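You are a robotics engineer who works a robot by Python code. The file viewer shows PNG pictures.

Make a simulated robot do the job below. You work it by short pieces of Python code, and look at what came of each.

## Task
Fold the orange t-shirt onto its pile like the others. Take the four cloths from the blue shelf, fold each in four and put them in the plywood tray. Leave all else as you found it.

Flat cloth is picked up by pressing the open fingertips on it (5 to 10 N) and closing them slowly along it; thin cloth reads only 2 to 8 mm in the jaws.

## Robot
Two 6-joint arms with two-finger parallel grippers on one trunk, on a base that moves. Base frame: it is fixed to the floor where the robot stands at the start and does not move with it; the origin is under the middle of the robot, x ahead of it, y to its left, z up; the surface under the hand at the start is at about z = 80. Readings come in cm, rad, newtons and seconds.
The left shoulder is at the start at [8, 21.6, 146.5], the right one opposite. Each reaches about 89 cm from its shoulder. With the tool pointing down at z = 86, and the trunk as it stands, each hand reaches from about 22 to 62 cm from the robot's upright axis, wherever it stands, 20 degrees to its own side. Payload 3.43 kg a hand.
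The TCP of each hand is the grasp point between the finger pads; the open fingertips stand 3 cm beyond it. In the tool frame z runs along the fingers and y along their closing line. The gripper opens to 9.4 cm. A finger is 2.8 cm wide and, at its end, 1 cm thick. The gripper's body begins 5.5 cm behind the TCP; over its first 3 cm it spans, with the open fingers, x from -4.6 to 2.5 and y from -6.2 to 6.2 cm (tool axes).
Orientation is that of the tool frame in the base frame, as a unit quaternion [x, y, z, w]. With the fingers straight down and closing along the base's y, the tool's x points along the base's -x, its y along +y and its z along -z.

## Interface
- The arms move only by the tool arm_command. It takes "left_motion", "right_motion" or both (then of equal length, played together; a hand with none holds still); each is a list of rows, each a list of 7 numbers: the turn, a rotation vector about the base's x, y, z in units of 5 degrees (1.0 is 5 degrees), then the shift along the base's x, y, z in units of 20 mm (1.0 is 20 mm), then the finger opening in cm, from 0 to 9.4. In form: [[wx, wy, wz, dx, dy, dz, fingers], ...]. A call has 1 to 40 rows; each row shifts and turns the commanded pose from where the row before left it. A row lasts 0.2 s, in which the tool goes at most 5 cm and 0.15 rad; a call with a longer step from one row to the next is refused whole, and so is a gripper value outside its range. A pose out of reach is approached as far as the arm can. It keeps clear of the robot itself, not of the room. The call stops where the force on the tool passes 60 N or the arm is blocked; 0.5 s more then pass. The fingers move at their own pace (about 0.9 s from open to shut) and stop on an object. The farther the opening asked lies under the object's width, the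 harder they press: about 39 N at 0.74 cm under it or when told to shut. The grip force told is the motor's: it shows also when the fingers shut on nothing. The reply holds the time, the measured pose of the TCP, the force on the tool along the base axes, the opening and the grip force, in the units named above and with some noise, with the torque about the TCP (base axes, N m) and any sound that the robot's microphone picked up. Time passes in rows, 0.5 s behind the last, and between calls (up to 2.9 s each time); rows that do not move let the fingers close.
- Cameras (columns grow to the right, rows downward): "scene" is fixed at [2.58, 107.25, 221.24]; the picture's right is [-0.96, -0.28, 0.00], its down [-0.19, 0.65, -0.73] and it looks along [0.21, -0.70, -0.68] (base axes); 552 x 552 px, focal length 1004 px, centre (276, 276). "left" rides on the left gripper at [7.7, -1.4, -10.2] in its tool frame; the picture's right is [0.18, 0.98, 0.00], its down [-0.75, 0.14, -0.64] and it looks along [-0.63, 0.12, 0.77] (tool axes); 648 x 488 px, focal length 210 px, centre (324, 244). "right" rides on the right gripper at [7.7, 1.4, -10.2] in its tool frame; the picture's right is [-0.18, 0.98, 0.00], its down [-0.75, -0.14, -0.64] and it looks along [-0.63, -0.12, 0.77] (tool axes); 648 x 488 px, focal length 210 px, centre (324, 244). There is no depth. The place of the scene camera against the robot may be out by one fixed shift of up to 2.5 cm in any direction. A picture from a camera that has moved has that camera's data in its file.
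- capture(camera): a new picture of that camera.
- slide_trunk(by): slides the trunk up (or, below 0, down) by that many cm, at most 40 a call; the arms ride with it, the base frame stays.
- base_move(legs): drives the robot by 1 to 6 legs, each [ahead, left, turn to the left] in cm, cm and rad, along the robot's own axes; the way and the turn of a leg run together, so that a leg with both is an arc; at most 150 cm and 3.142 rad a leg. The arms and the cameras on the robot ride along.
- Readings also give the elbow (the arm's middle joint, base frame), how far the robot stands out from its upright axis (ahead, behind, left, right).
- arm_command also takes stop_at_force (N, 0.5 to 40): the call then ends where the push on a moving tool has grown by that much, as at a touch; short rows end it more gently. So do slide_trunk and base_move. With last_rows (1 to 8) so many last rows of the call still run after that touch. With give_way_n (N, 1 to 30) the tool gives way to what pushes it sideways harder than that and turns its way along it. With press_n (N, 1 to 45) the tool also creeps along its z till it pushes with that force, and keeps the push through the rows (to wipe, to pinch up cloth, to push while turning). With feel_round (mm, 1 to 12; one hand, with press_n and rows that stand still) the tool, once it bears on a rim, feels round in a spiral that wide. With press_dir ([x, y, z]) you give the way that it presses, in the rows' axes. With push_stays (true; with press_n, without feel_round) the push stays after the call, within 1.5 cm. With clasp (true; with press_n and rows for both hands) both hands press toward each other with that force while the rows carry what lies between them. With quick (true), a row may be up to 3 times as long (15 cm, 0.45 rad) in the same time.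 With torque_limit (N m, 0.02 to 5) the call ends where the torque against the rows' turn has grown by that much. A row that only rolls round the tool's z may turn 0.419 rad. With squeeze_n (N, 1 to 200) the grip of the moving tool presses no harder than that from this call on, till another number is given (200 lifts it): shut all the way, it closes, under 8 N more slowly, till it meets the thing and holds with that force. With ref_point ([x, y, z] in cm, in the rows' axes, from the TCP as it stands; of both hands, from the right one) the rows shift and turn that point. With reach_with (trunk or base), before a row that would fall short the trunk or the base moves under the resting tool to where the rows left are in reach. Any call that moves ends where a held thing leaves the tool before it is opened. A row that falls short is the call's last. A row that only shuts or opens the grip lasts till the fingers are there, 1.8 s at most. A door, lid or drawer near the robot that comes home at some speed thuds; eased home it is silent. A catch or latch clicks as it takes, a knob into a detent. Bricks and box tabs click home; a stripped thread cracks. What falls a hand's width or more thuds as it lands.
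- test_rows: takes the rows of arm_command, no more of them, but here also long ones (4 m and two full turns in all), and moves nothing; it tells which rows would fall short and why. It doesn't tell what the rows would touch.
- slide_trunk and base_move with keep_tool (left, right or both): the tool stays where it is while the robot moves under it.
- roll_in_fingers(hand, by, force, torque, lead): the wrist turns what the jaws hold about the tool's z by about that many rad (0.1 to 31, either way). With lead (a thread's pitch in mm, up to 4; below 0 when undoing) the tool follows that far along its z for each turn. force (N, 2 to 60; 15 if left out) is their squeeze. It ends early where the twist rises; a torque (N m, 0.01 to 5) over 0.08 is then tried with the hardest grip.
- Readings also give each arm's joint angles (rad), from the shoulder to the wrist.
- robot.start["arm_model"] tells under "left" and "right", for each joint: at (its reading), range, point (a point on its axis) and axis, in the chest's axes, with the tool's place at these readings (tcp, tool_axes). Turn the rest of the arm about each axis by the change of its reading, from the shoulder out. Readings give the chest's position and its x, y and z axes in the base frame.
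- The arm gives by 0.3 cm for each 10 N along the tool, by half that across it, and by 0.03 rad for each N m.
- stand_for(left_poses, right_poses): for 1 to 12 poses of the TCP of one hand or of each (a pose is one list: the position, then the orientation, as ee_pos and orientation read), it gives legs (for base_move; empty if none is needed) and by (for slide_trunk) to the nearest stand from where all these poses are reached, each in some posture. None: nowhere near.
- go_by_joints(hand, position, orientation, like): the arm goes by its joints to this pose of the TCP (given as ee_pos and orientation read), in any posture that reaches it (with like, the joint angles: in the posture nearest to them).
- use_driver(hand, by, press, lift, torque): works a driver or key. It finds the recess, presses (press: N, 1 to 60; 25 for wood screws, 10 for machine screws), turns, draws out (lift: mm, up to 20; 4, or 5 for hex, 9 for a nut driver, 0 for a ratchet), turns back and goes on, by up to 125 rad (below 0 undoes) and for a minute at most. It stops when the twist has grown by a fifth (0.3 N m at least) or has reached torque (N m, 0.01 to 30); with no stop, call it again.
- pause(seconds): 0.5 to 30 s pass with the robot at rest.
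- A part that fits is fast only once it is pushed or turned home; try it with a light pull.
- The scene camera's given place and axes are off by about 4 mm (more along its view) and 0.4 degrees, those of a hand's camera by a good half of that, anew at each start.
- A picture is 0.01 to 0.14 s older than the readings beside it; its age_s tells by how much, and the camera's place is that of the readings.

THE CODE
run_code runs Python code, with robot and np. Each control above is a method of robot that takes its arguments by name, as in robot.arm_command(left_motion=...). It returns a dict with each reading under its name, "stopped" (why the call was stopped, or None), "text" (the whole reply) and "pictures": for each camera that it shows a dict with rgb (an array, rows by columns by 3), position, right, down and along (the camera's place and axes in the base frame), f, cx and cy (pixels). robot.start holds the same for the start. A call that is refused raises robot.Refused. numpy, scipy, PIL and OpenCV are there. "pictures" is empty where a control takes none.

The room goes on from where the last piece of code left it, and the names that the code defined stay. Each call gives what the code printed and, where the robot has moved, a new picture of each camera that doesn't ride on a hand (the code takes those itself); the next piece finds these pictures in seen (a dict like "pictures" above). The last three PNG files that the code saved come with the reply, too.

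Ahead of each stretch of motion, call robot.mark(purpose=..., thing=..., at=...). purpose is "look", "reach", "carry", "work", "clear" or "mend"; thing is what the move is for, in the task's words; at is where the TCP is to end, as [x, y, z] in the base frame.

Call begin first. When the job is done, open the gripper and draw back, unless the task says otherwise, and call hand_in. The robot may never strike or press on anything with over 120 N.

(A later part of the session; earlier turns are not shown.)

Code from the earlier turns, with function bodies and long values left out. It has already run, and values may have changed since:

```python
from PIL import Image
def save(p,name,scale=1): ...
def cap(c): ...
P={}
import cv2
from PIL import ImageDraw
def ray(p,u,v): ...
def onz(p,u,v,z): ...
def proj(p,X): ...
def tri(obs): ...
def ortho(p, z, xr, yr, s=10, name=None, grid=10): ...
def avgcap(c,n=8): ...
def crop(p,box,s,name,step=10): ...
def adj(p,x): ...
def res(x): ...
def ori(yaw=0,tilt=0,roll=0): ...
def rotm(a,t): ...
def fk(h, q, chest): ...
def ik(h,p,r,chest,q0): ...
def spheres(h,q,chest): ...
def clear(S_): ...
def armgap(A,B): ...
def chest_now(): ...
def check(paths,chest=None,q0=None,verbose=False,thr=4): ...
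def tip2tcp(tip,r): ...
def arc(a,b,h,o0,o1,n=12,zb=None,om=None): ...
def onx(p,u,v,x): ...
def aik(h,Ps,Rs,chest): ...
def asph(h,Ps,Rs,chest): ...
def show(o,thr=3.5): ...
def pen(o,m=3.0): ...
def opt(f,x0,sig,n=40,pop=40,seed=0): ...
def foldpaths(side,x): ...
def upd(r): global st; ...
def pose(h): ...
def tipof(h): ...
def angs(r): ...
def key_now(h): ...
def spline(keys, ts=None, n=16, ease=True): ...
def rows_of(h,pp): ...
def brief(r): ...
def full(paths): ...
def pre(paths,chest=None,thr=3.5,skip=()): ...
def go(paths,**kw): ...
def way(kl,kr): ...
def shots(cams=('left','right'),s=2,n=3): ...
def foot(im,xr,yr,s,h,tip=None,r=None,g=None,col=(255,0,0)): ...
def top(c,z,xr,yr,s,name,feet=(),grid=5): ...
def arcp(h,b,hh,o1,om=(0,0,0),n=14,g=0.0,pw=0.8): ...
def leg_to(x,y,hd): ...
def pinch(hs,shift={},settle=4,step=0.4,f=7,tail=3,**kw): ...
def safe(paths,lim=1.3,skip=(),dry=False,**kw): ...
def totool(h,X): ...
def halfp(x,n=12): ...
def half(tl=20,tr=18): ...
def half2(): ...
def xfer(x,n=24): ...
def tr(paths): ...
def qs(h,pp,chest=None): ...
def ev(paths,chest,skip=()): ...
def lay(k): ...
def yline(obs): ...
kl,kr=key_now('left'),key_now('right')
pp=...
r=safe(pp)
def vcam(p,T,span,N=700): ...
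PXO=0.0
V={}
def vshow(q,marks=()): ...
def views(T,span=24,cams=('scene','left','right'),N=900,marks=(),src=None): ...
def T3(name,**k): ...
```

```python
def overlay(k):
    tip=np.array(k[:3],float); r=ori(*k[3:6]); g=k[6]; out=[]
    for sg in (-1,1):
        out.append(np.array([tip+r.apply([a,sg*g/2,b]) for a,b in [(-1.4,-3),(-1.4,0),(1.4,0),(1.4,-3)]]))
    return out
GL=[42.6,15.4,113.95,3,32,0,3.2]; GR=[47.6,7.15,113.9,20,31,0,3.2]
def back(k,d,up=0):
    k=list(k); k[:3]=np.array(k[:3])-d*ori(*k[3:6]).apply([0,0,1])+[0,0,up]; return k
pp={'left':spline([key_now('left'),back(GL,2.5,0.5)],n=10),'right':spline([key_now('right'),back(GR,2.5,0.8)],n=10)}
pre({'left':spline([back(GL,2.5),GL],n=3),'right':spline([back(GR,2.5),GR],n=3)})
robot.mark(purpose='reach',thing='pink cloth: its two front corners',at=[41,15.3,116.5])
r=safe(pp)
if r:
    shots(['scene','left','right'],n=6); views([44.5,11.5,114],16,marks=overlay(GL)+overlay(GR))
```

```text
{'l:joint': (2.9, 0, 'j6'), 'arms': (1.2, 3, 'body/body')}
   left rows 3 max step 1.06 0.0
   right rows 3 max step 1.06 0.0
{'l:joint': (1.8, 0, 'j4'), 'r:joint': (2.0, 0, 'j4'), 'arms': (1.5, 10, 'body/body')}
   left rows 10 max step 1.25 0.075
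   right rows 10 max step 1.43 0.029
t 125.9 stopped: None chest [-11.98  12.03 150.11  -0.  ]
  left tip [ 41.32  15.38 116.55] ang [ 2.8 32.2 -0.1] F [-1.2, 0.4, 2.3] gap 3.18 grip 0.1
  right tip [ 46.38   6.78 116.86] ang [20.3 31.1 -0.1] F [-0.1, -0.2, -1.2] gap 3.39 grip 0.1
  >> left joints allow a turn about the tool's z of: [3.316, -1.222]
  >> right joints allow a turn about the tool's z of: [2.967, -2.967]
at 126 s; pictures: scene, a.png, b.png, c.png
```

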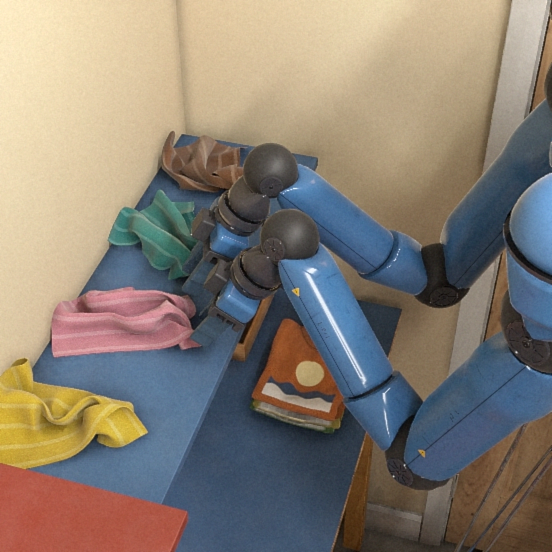

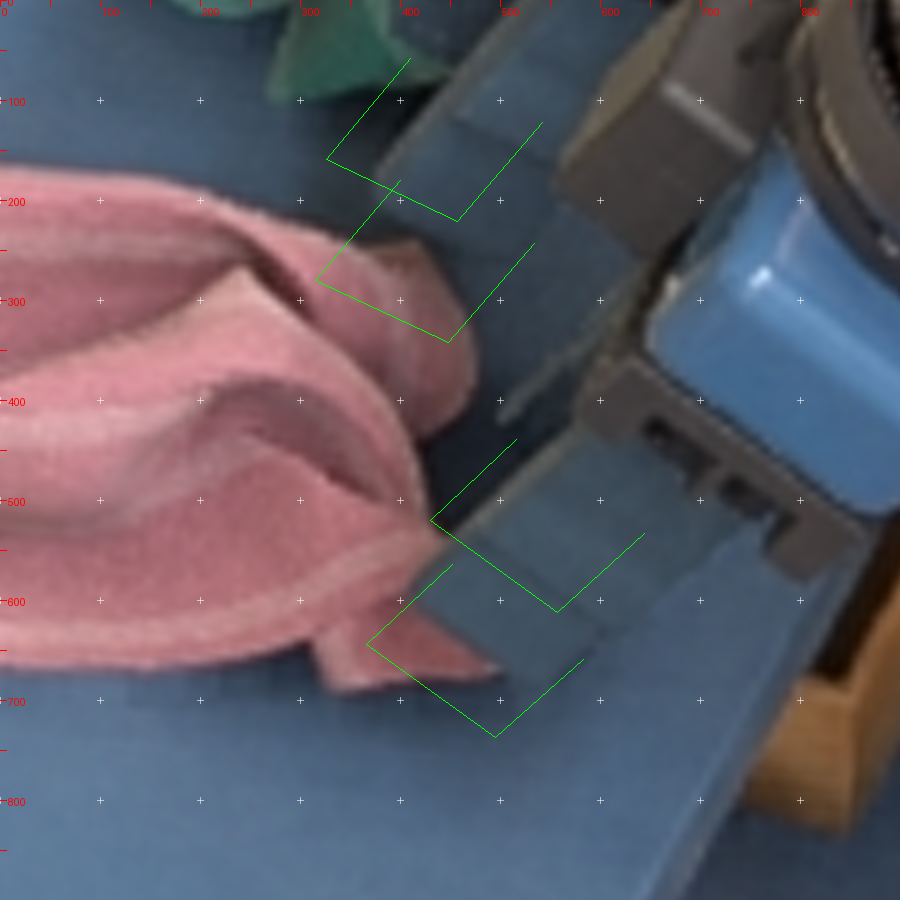

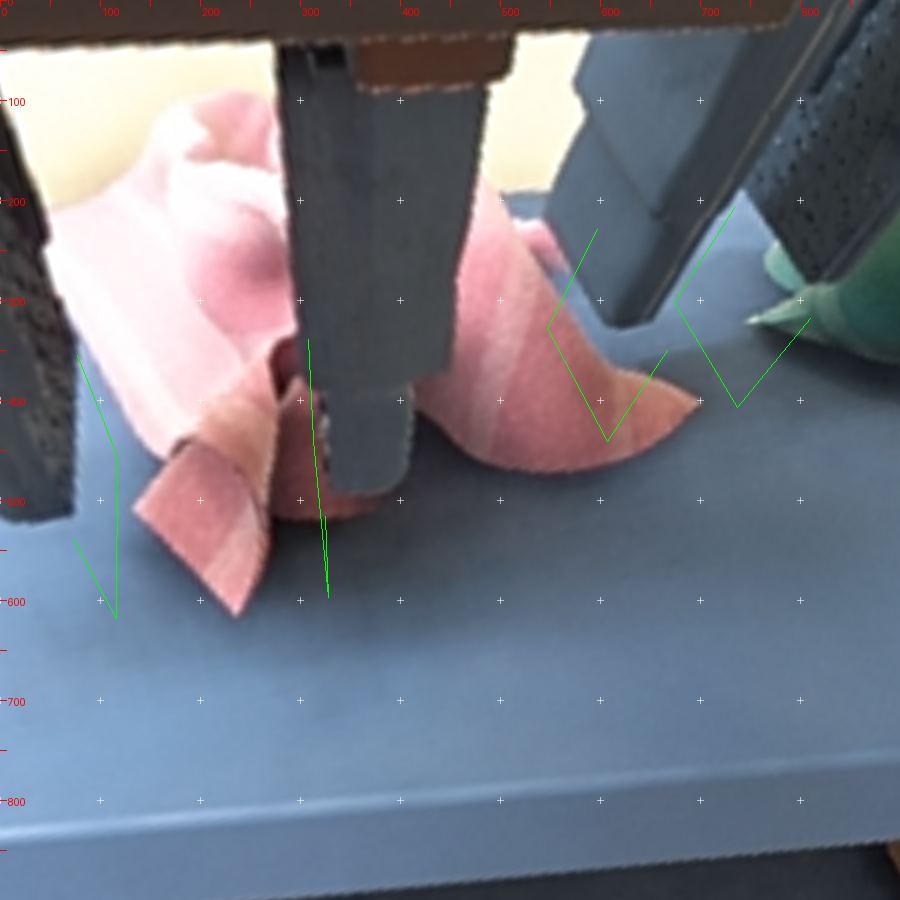

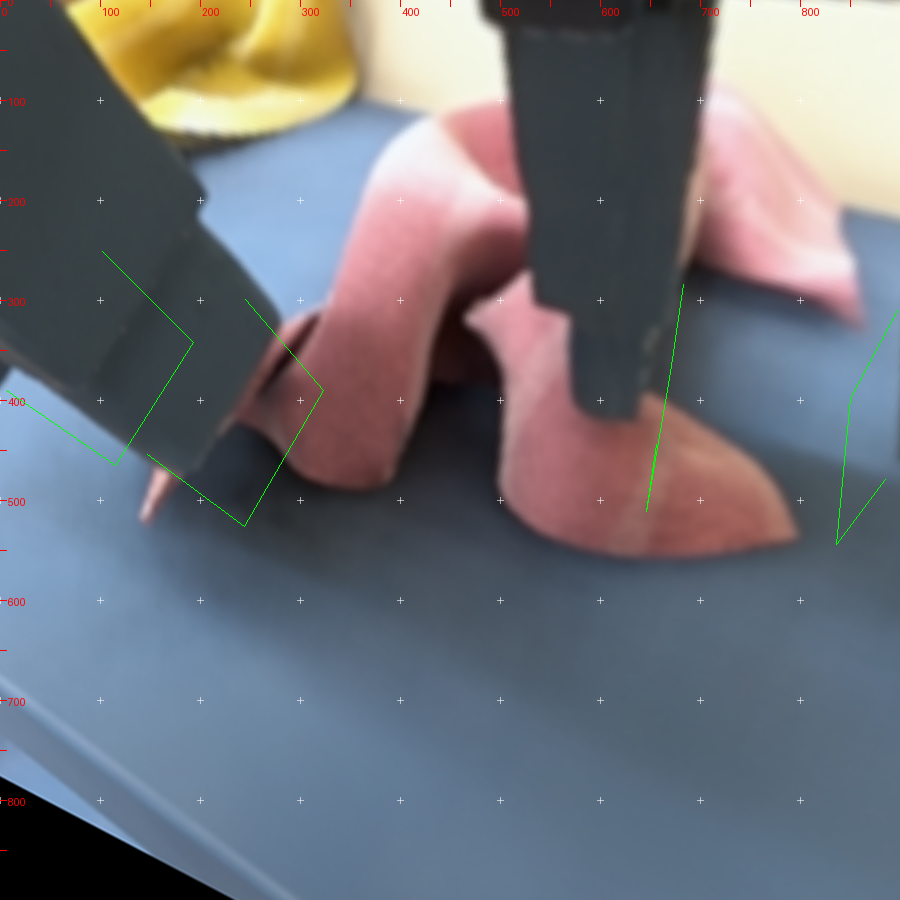

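```python
GL=[42.5,15.45,113.9,-1,32,0,3.2]; GR=[47.85,7.25,113.9,22,30,0,3.2]
r=safe({'left':spline([key_now('left'),GL],n=5),'right':spline([key_now('right'),GR],n=5)})
if r: r=pinch(['left','right'],{'right':[0,0.0,0]},press_dir=[0,0,-1],f=5.5,settle=3)
shots(['scene','left','right'],n=6); views([44.5,11.5,114],16)
```

```text
{'l:joint': (2.7, 0, 'j6'), 'arms': (1.5, 0, 'body/body')}
   left rows 5 max step 0.76 0.017
   right rows 5 max step 0.87 0.01
t 127.3 stopped: None chest [-12.    12.04 150.11  -0.  ]
  left tip [ 42.47  15.46 113.9 ] ang [-0.8 31.8 -0.3] F [-1.8, 0.0, 1.7] gap 3.18 grip 0.0
  right tip [ 47.85   7.23 113.89] ang [21.9 30.1 -0.2] F [1.1, -1.2, -1.0] gap 3.39 grip 0.1
  >> left joints allow a turn about the tool's z of: [3.316, -1.396]
  >> right joints allow a turn about the tool's z of: [2.967, -2.793]
t 136.4 stopped: None chest [-12.2   12.14 150.12  -0.  ]
  left tip [ 42.34  15.57 113.73] ang [-0.7 31.9  0.1] F [-2.0, 3.3, 4.9] gap 0.18 grip 27.8
  right tip [ 47.74   7.34 113.84] ang [22.  30.7  0.1] F [2.9, 0.0, 6.0] gap 0.0 grip 28.6
  >> left joints allow a turn about the tool's z of: [3.316, -1.396]
  >> right joints allow a turn about the tool's z of: [2.967, -2.793]
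at 136 s; pictures: scene, a.png, b.png, c.png
```

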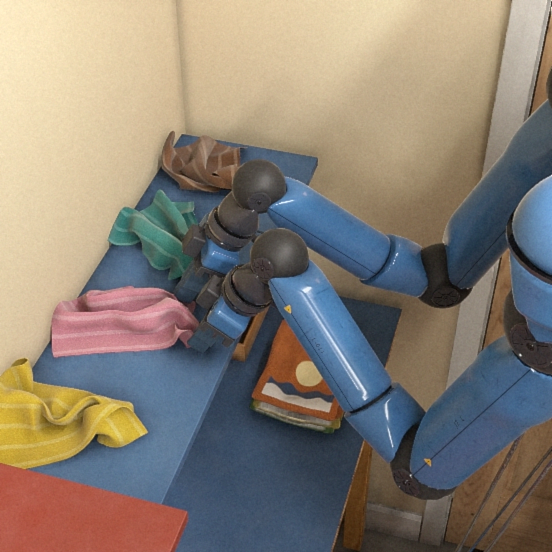

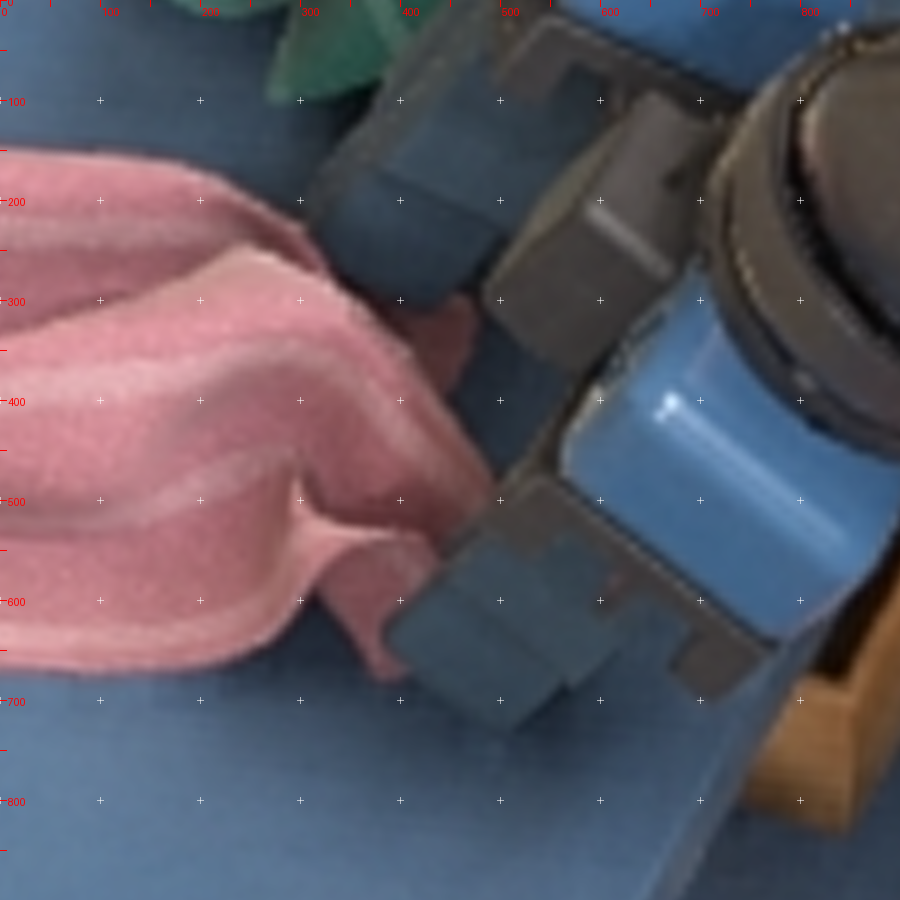

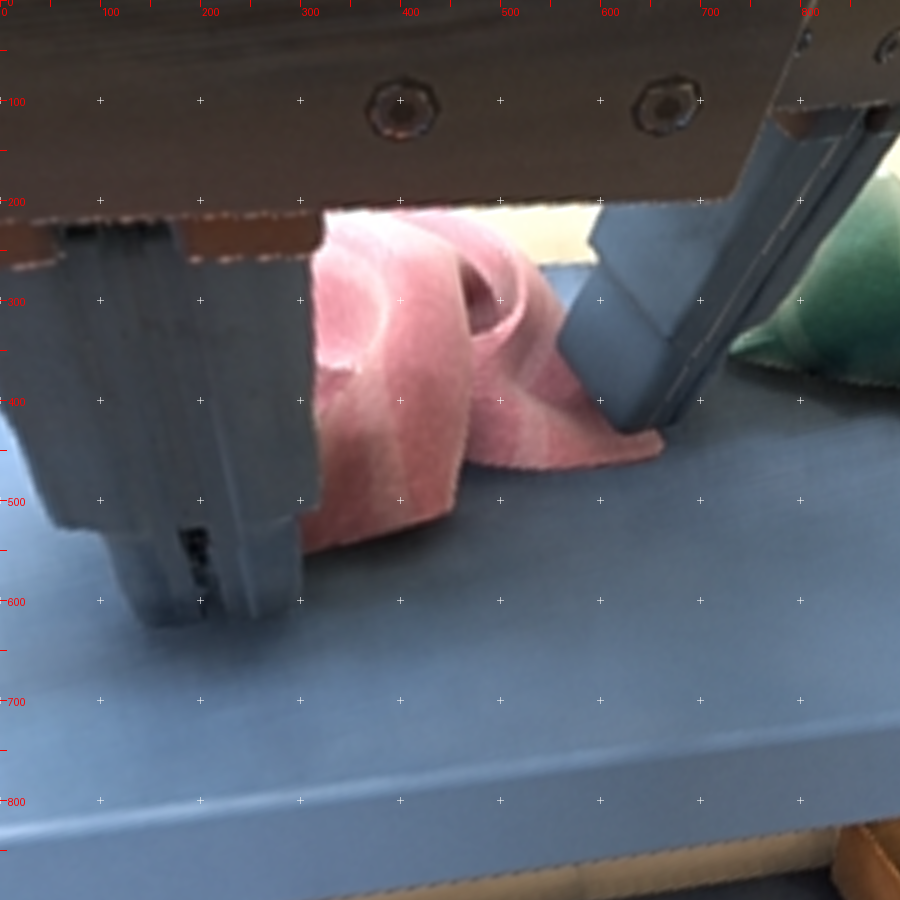

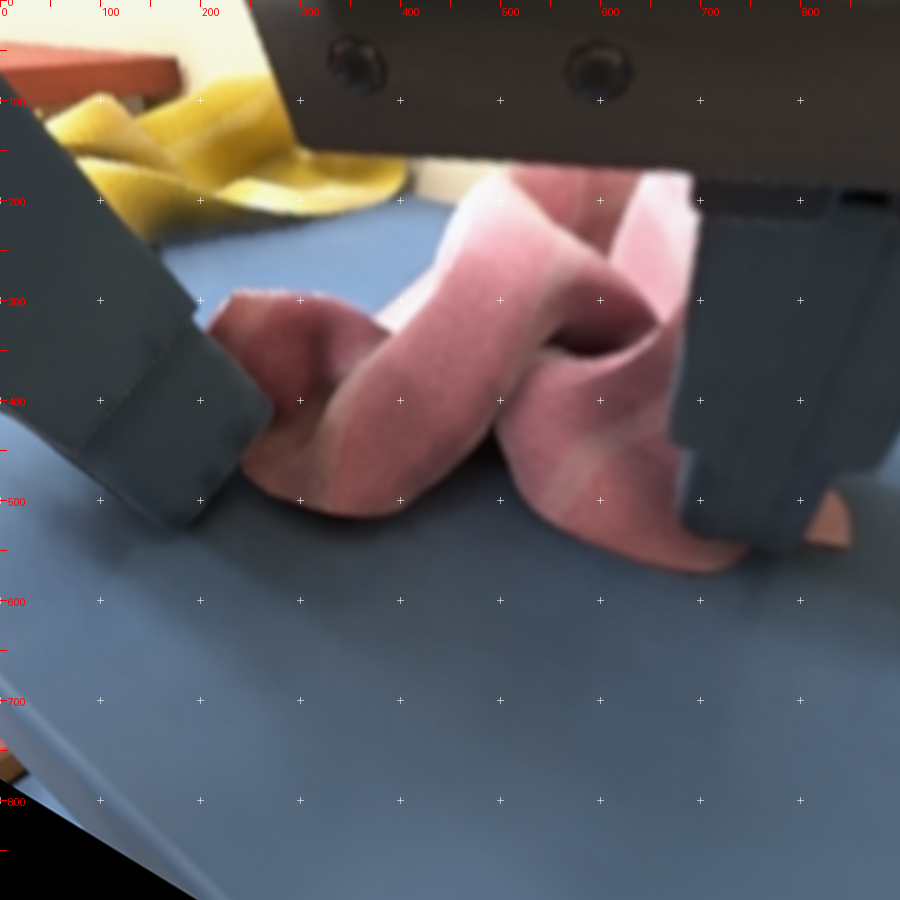

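```python
robot.mark(purpose='mend',thing='pink cloth: pinch the right corner again',at=[46.5,7,116.5])
k=key_now('right')
r=safe({'right':spline([k,[47.5,7.2,115.2,23,28,0,0],[47.2,7.1,116.0,25,24,0,3.0]],[0,.45,1],n=6)},lim=1.0)
shots(['scene','left','right'],n=6); views([46,8,113.5],11)
```

```text
{'r:joint': (2.3, 6, 'j6'), 'arms': (1.9, 1, 'body/body')}
   right rows 6 max step 0.59 0.029
t 139.0 stopped: None chest [-12.15  12.11 150.12  -0.  ]
  left tip [ 42.34  15.56 113.73] ang [-0.6 31.8  0.2] F [-3.1, 3.6, 5.4] gap 0.18 grip 27.3
  right tip [ 47.35   7.05 115.62] ang [24.8 23.6  0.2] F [0.4, -0.9, -0.5] gap 3.0 grip 0.0
  >> right joints allow a turn about the tool's z of: [3.142, -2.793]
at 139 s; pictures: scene, a.png, b.png, c.png
```

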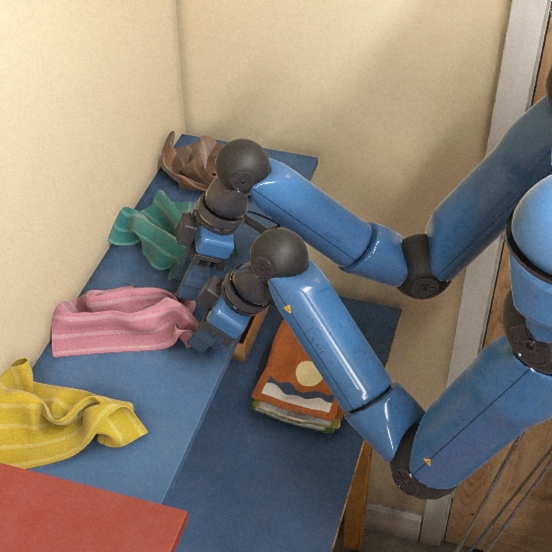

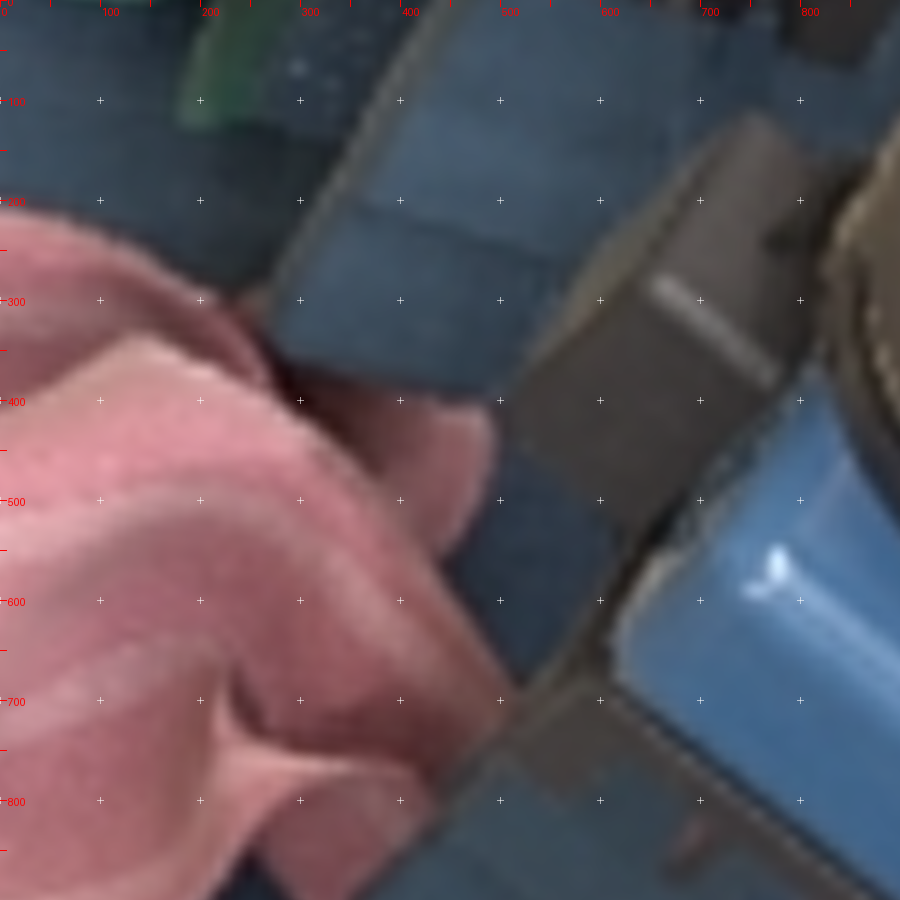

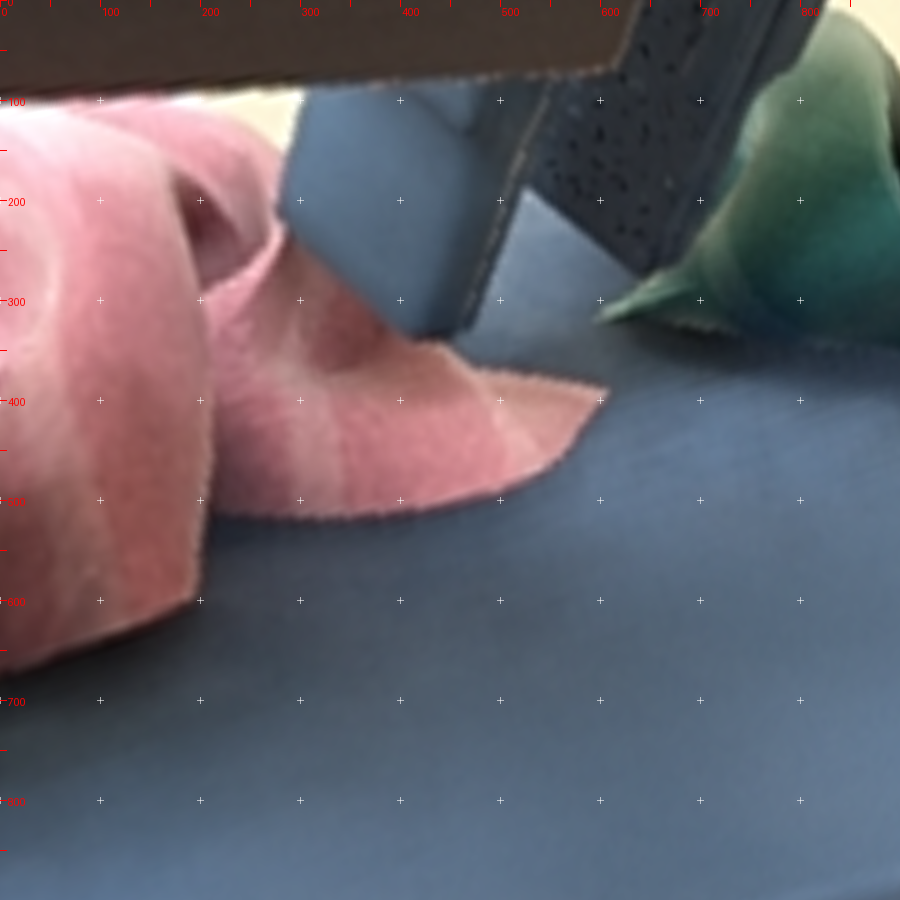

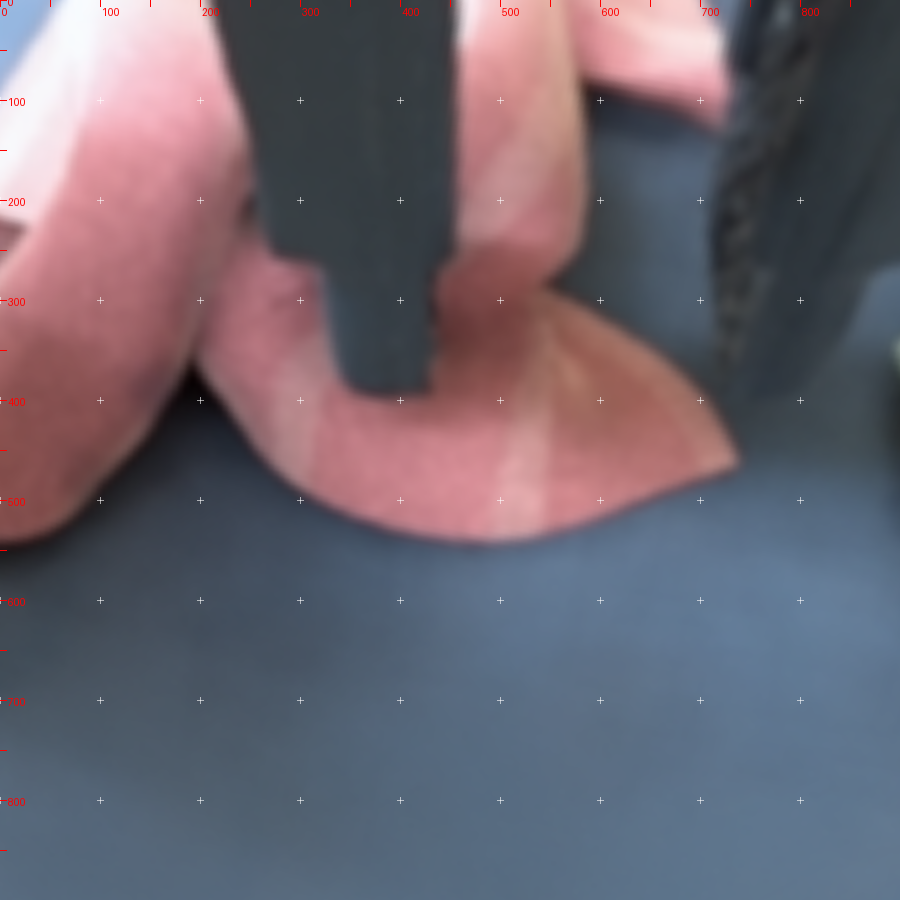

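```python
c=T3('corner',l=(608,390),r=(738,464)); a=T3('stripe1 hem',l=(532,468),r=(520,540)); b=T3('stripe2 hem',l=(315,515),r=(295,482))
for uv in [(600,312),(540,288),(680,375)]: print([onz(V['r'],*uv,z).round(1) for z in (113.2,114,114.6)])
for uv in [(560,382),(480,370)]: print([onz(V['l'],*uv,z).round(1) for z in (113.2,114,114.6)])
top('right',113.3,(42,54),(1,14),60,'a.png',['right'],grid=1); top('left',113.3,(42,54),(1,14),60,'b.png',['right'],grid=1)
```

```text
corner [ 47.79   4.89 113.17] [[7.8, 7.7], [-3.6, -11.5]]
stripe1 hem [ 45.55   6.93 113.12] [[12.4, 12.1], [-5.2, -17.1]]
stripe2 hem [ 45.22   9.82 113.11] [[10.0, 10.9], [-4.0, -13.1]]
[array([ 49.7,   7.4, 113.2]), array([ 48.7,   7.1, 114. ]), array([ 48. ,   6.9, 114.6])]
[array([ 49.9,   8.4, 113.2]), array([ 48.9,   8. , 114. ]), array([ 48.1,   7.7, 114.6])]
[array([ 48.9,   6. , 113.2]), array([ 48. ,   5.8, 114. ]), array([ 47.3,   5.6, 114.6])]
[array([ 48.6,   5.4, 113.2]), array([ 46.5,   6.3, 114. ]), array([ 45. ,   7. , 114.6])]
[array([ 49.5,   6.3, 113.2]), array([ 47.3,   7.1, 114. ]), array([ 45.7,   7.7, 114.6])]
at 139 s; pictures: a.png, b.png
```

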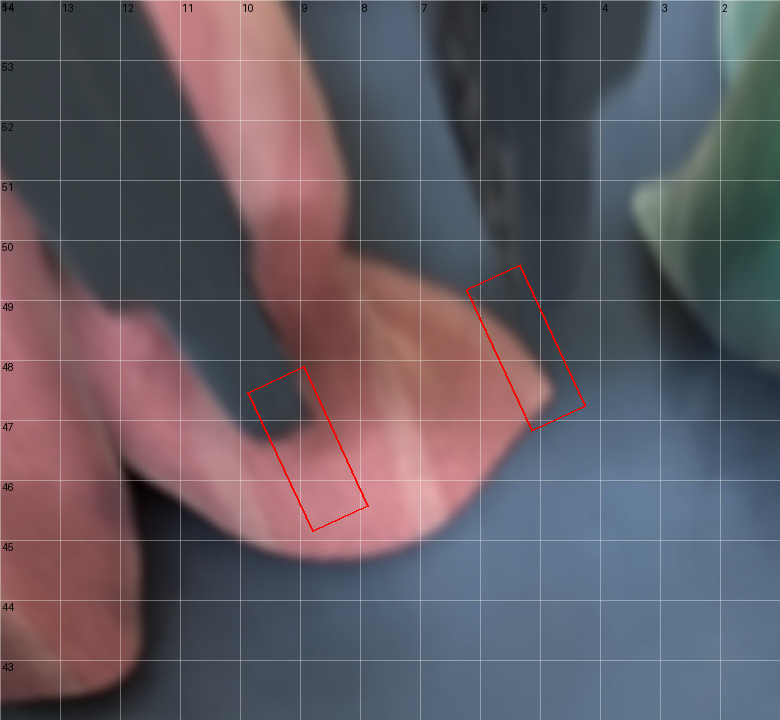

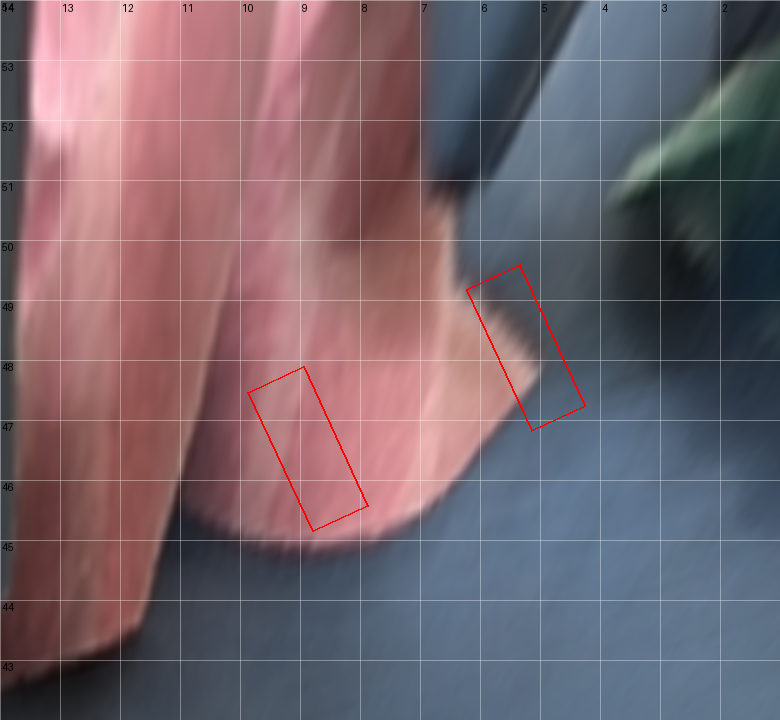

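```python
GR=[48.5,7.85,113.75,16,21,0,3.0]
r=safe({'right':spline([key_now('right'),[48.2,7.75,114.9,17,21.5,0,3.0],GR],[0,.55,1],n=5)},lim=1.0)
if r: r=pinch(['right'],{'right':[-0.1,0.5,0]},press_dir=[0,0,-1],f=7,settle=3)
shots(['scene','left','right'],n=6); views([46,8,113.5],11,cams=('left','right'))
```

```text
{'r:joint': (2.3, 1, 'j6'), 'arms': (2.2, 3, 'body/body')}
   right rows 5 max step 0.62 0.065
t 140.3 stopped: None chest [-12.16  12.11 150.12  -0.  ]
  left tip [ 42.34  15.55 113.73] ang [-0.6 31.8  0.2] F [-2.9, 3.4, 5.3] gap 0.18 grip 27.3
  right tip [ 48.46   7.82 113.81] ang [16.4 21.  -0.2] F [1.0, -0.5, 0.7] gap 3.0 grip 0.1
  >> right joints allow a turn about the tool's z of: [2.967, -2.967]
t 144.3 stopped: None chest [-12.21  12.09 150.12  -0.  ]
  left tip [ 42.35  15.55 113.74] ang [-0.6 32.   0.2] F [-1.1, 3.7, 4.1] gap 0.18 grip 27.8
  right tip [ 48.4    8.16 113.63] ang [15.9 21.  -0.2] F [-0.1, -2.9, 8.1] gap 0.27 grip 27.7
  >> right joints allow a turn about the tool's z of: [2.967, -2.967]
at 144 s; pictures: scene, right.png, a.png, b.png
```

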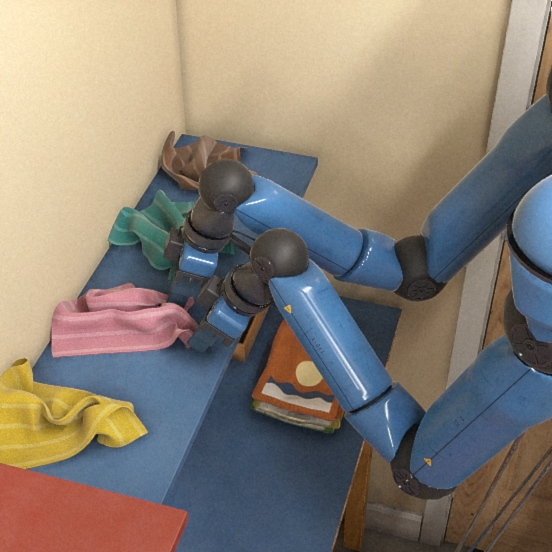

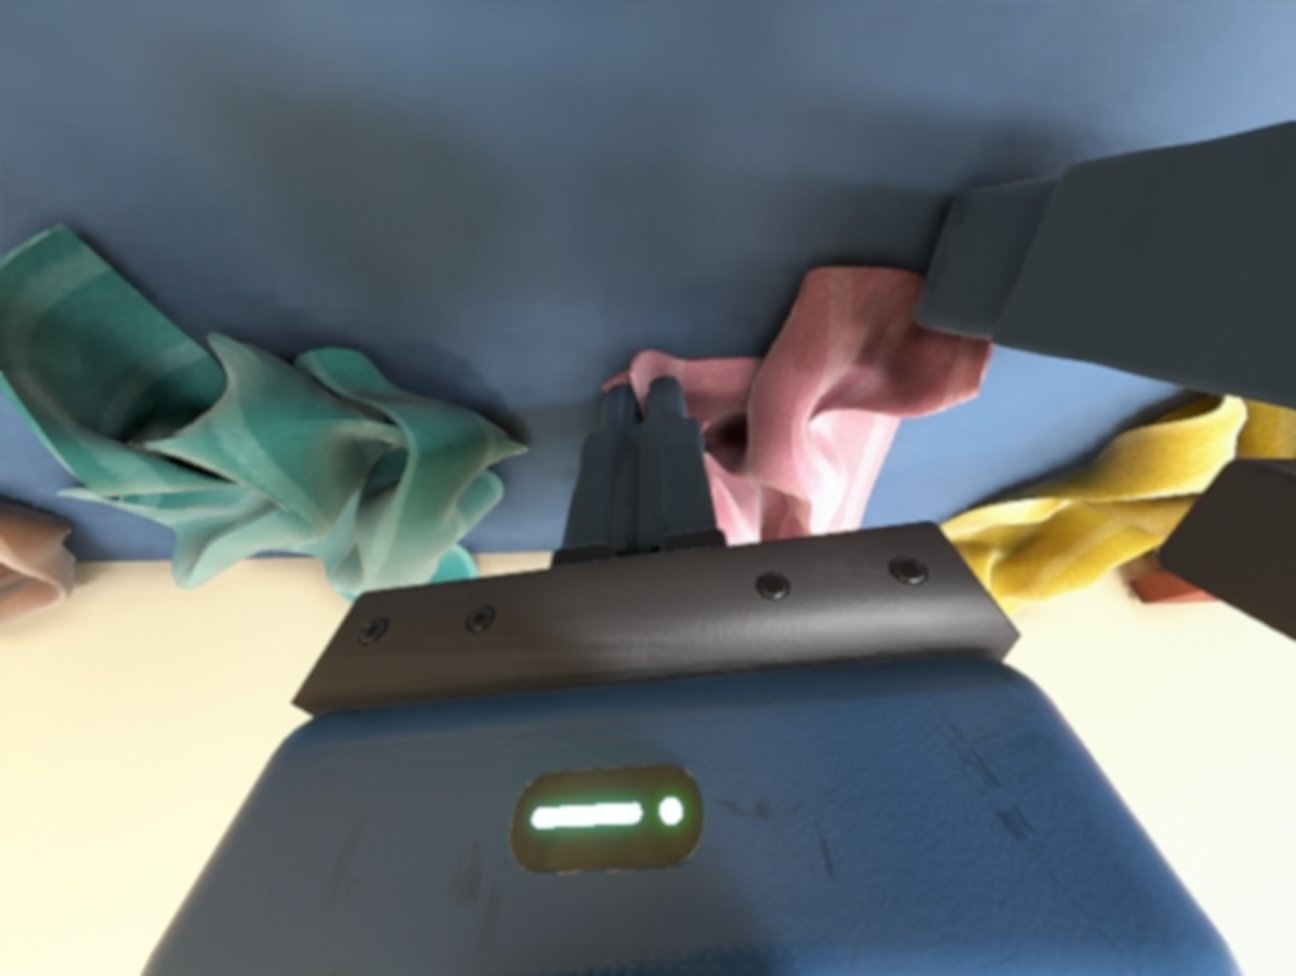

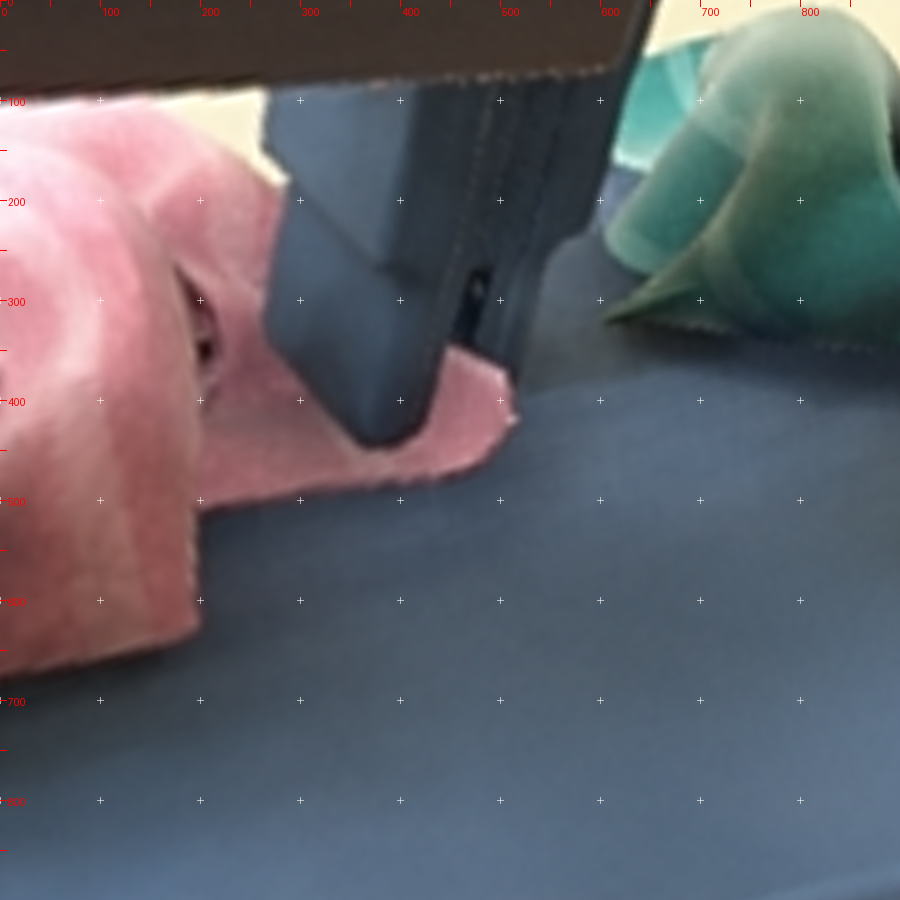

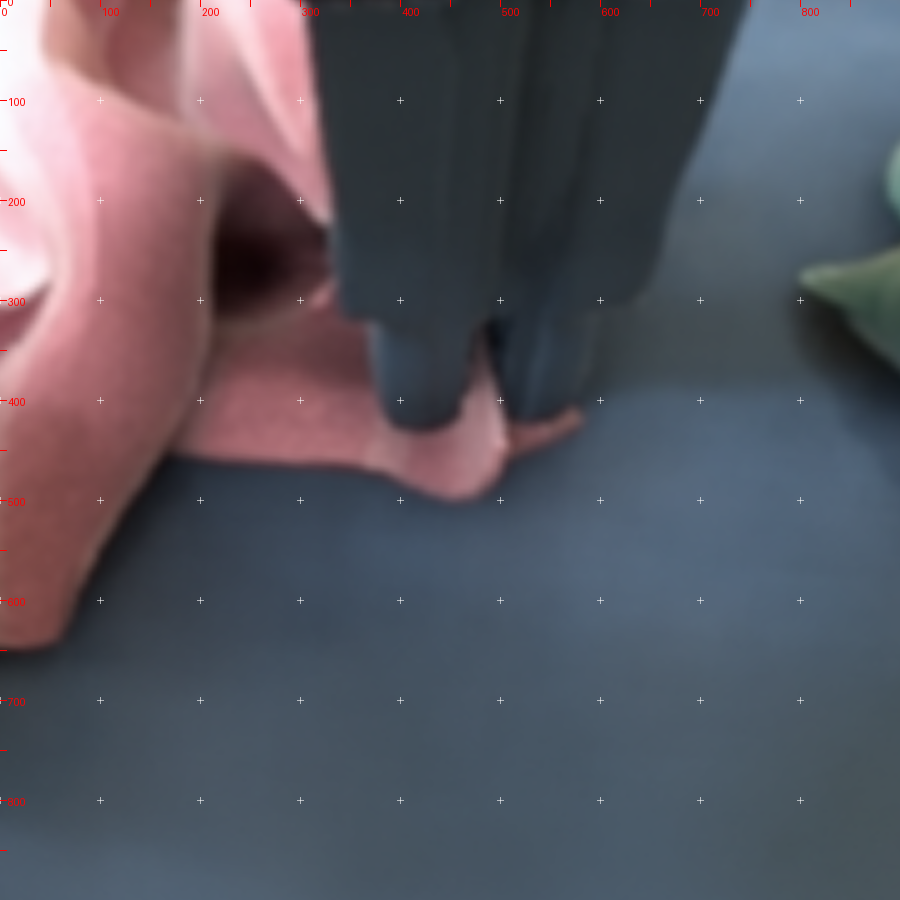

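```python
def offshelf(xe=22.5,ze=107.5,tl=20,tr_=22,yl=26,yr=8,n=26):
    kl,kr=key_now('left'),key_now('right')
    return {'left':spline([kl,[41,18,117,-4,36,0,0],[35,23,119,-10,40,0,0],[29,yl-.5,114.5,-12,33,0,0],[xe,yl,ze,-10,tl,0,0]],[0,.2,.47,.73,1],n=n),
            'right':spline([kr,[44.5,8.1,117.5,14,33,0,0],[36,8,119,12,40,0,0],[29,yr,114.5,10,33,0,0],[xe,yr,ze,10,tr_,0,0]],[0,.2,.47,.73,1],n=n)}
safe(offshelf(),dry=True)
```

```text
{'l:joint': (-0.1, 18, 'j4'), 'r:joint': (2.2, 18, 'j4'), 'arms': (1.6, 4, 'body/body')}
   left rows 26 max step 1.68 0.031
   right rows 26 max step 1.73 0.036
NOT RUN {'l:joint': (np.float64(-0.05923039768756411), np.int64(18), 'j4')}
at 144 s; pictures: scene
```

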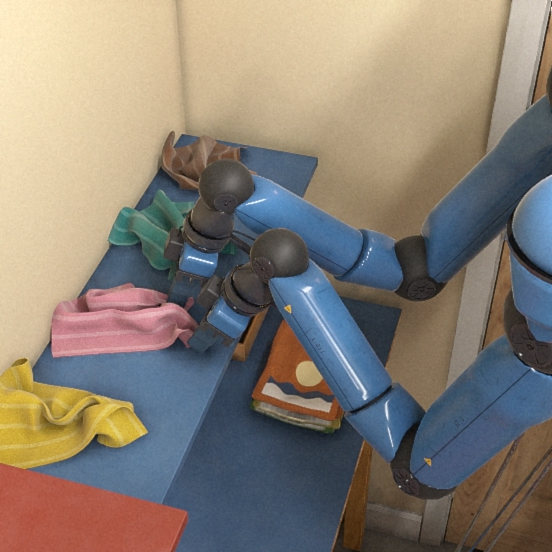

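```python
def offshelf(xe=23,ze=107,tl=19,tr_=20,yl=26,yr=8,n=26):
    kl,kr=key_now('left'),key_now('right')
    return {'left':spline([kl,[41,18,117,-4,35,0,0],[35,23,118,-6,36,0,0],[29,yl-.5,113,-4,29,0,0],[xe,yl,ze,-2,tl,0,0]],[0,.2,.47,.73,1],n=n),
            'right':spline([kr,[44.5,8.1,117.5,14,33,0,0],[36,8,118,10,37,0,0],[29,yr,113,8,30,0,0],[xe,yr,ze,6,tr_,0,0]],[0,.2,.47,.73,1],n=n)}
pp=offshelf()
robot.mark(purpose='carry',thing='pink cloth from the shelf to the table',at=pp['right'][-1][0].round(1).tolist())
r=safe(pp)
if r: shots(['scene','left','right'],n=4); save(P['left'],'left.png',2); save(P['right'],'right.png',2)
```

```text
{'l:joint': (1.1, 16, 'j4'), 'r:joint': (2.4, 26, 'j6'), 'arms': (1.6, 4, 'body/body')}
   left rows 26 max step 1.65 0.031
   right rows 26 max step 1.7 0.037
t 150.0 stopped: None chest [-12.04  12.05 150.11  -0.  ]
  left tip [ 23.11  25.76 106.66] ang [-2.4 18.9 -0.4] F [0.1, -3.8, 0.7] gap 0.24 grip 29.7
  right tip [ 23.02   8.2  106.53] ang [ 6.3 20.   0.2] F [1.0, 3.8, -2.4] gap 0.27 grip 27.8
  >> left joints allow a turn about the tool's z of: [3.142, -2.618]
  >> right joints allow a turn about the tool's z of: [2.443, -3.491]
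at 151 s; pictures: scene, scene.png, left.png, right.png
```

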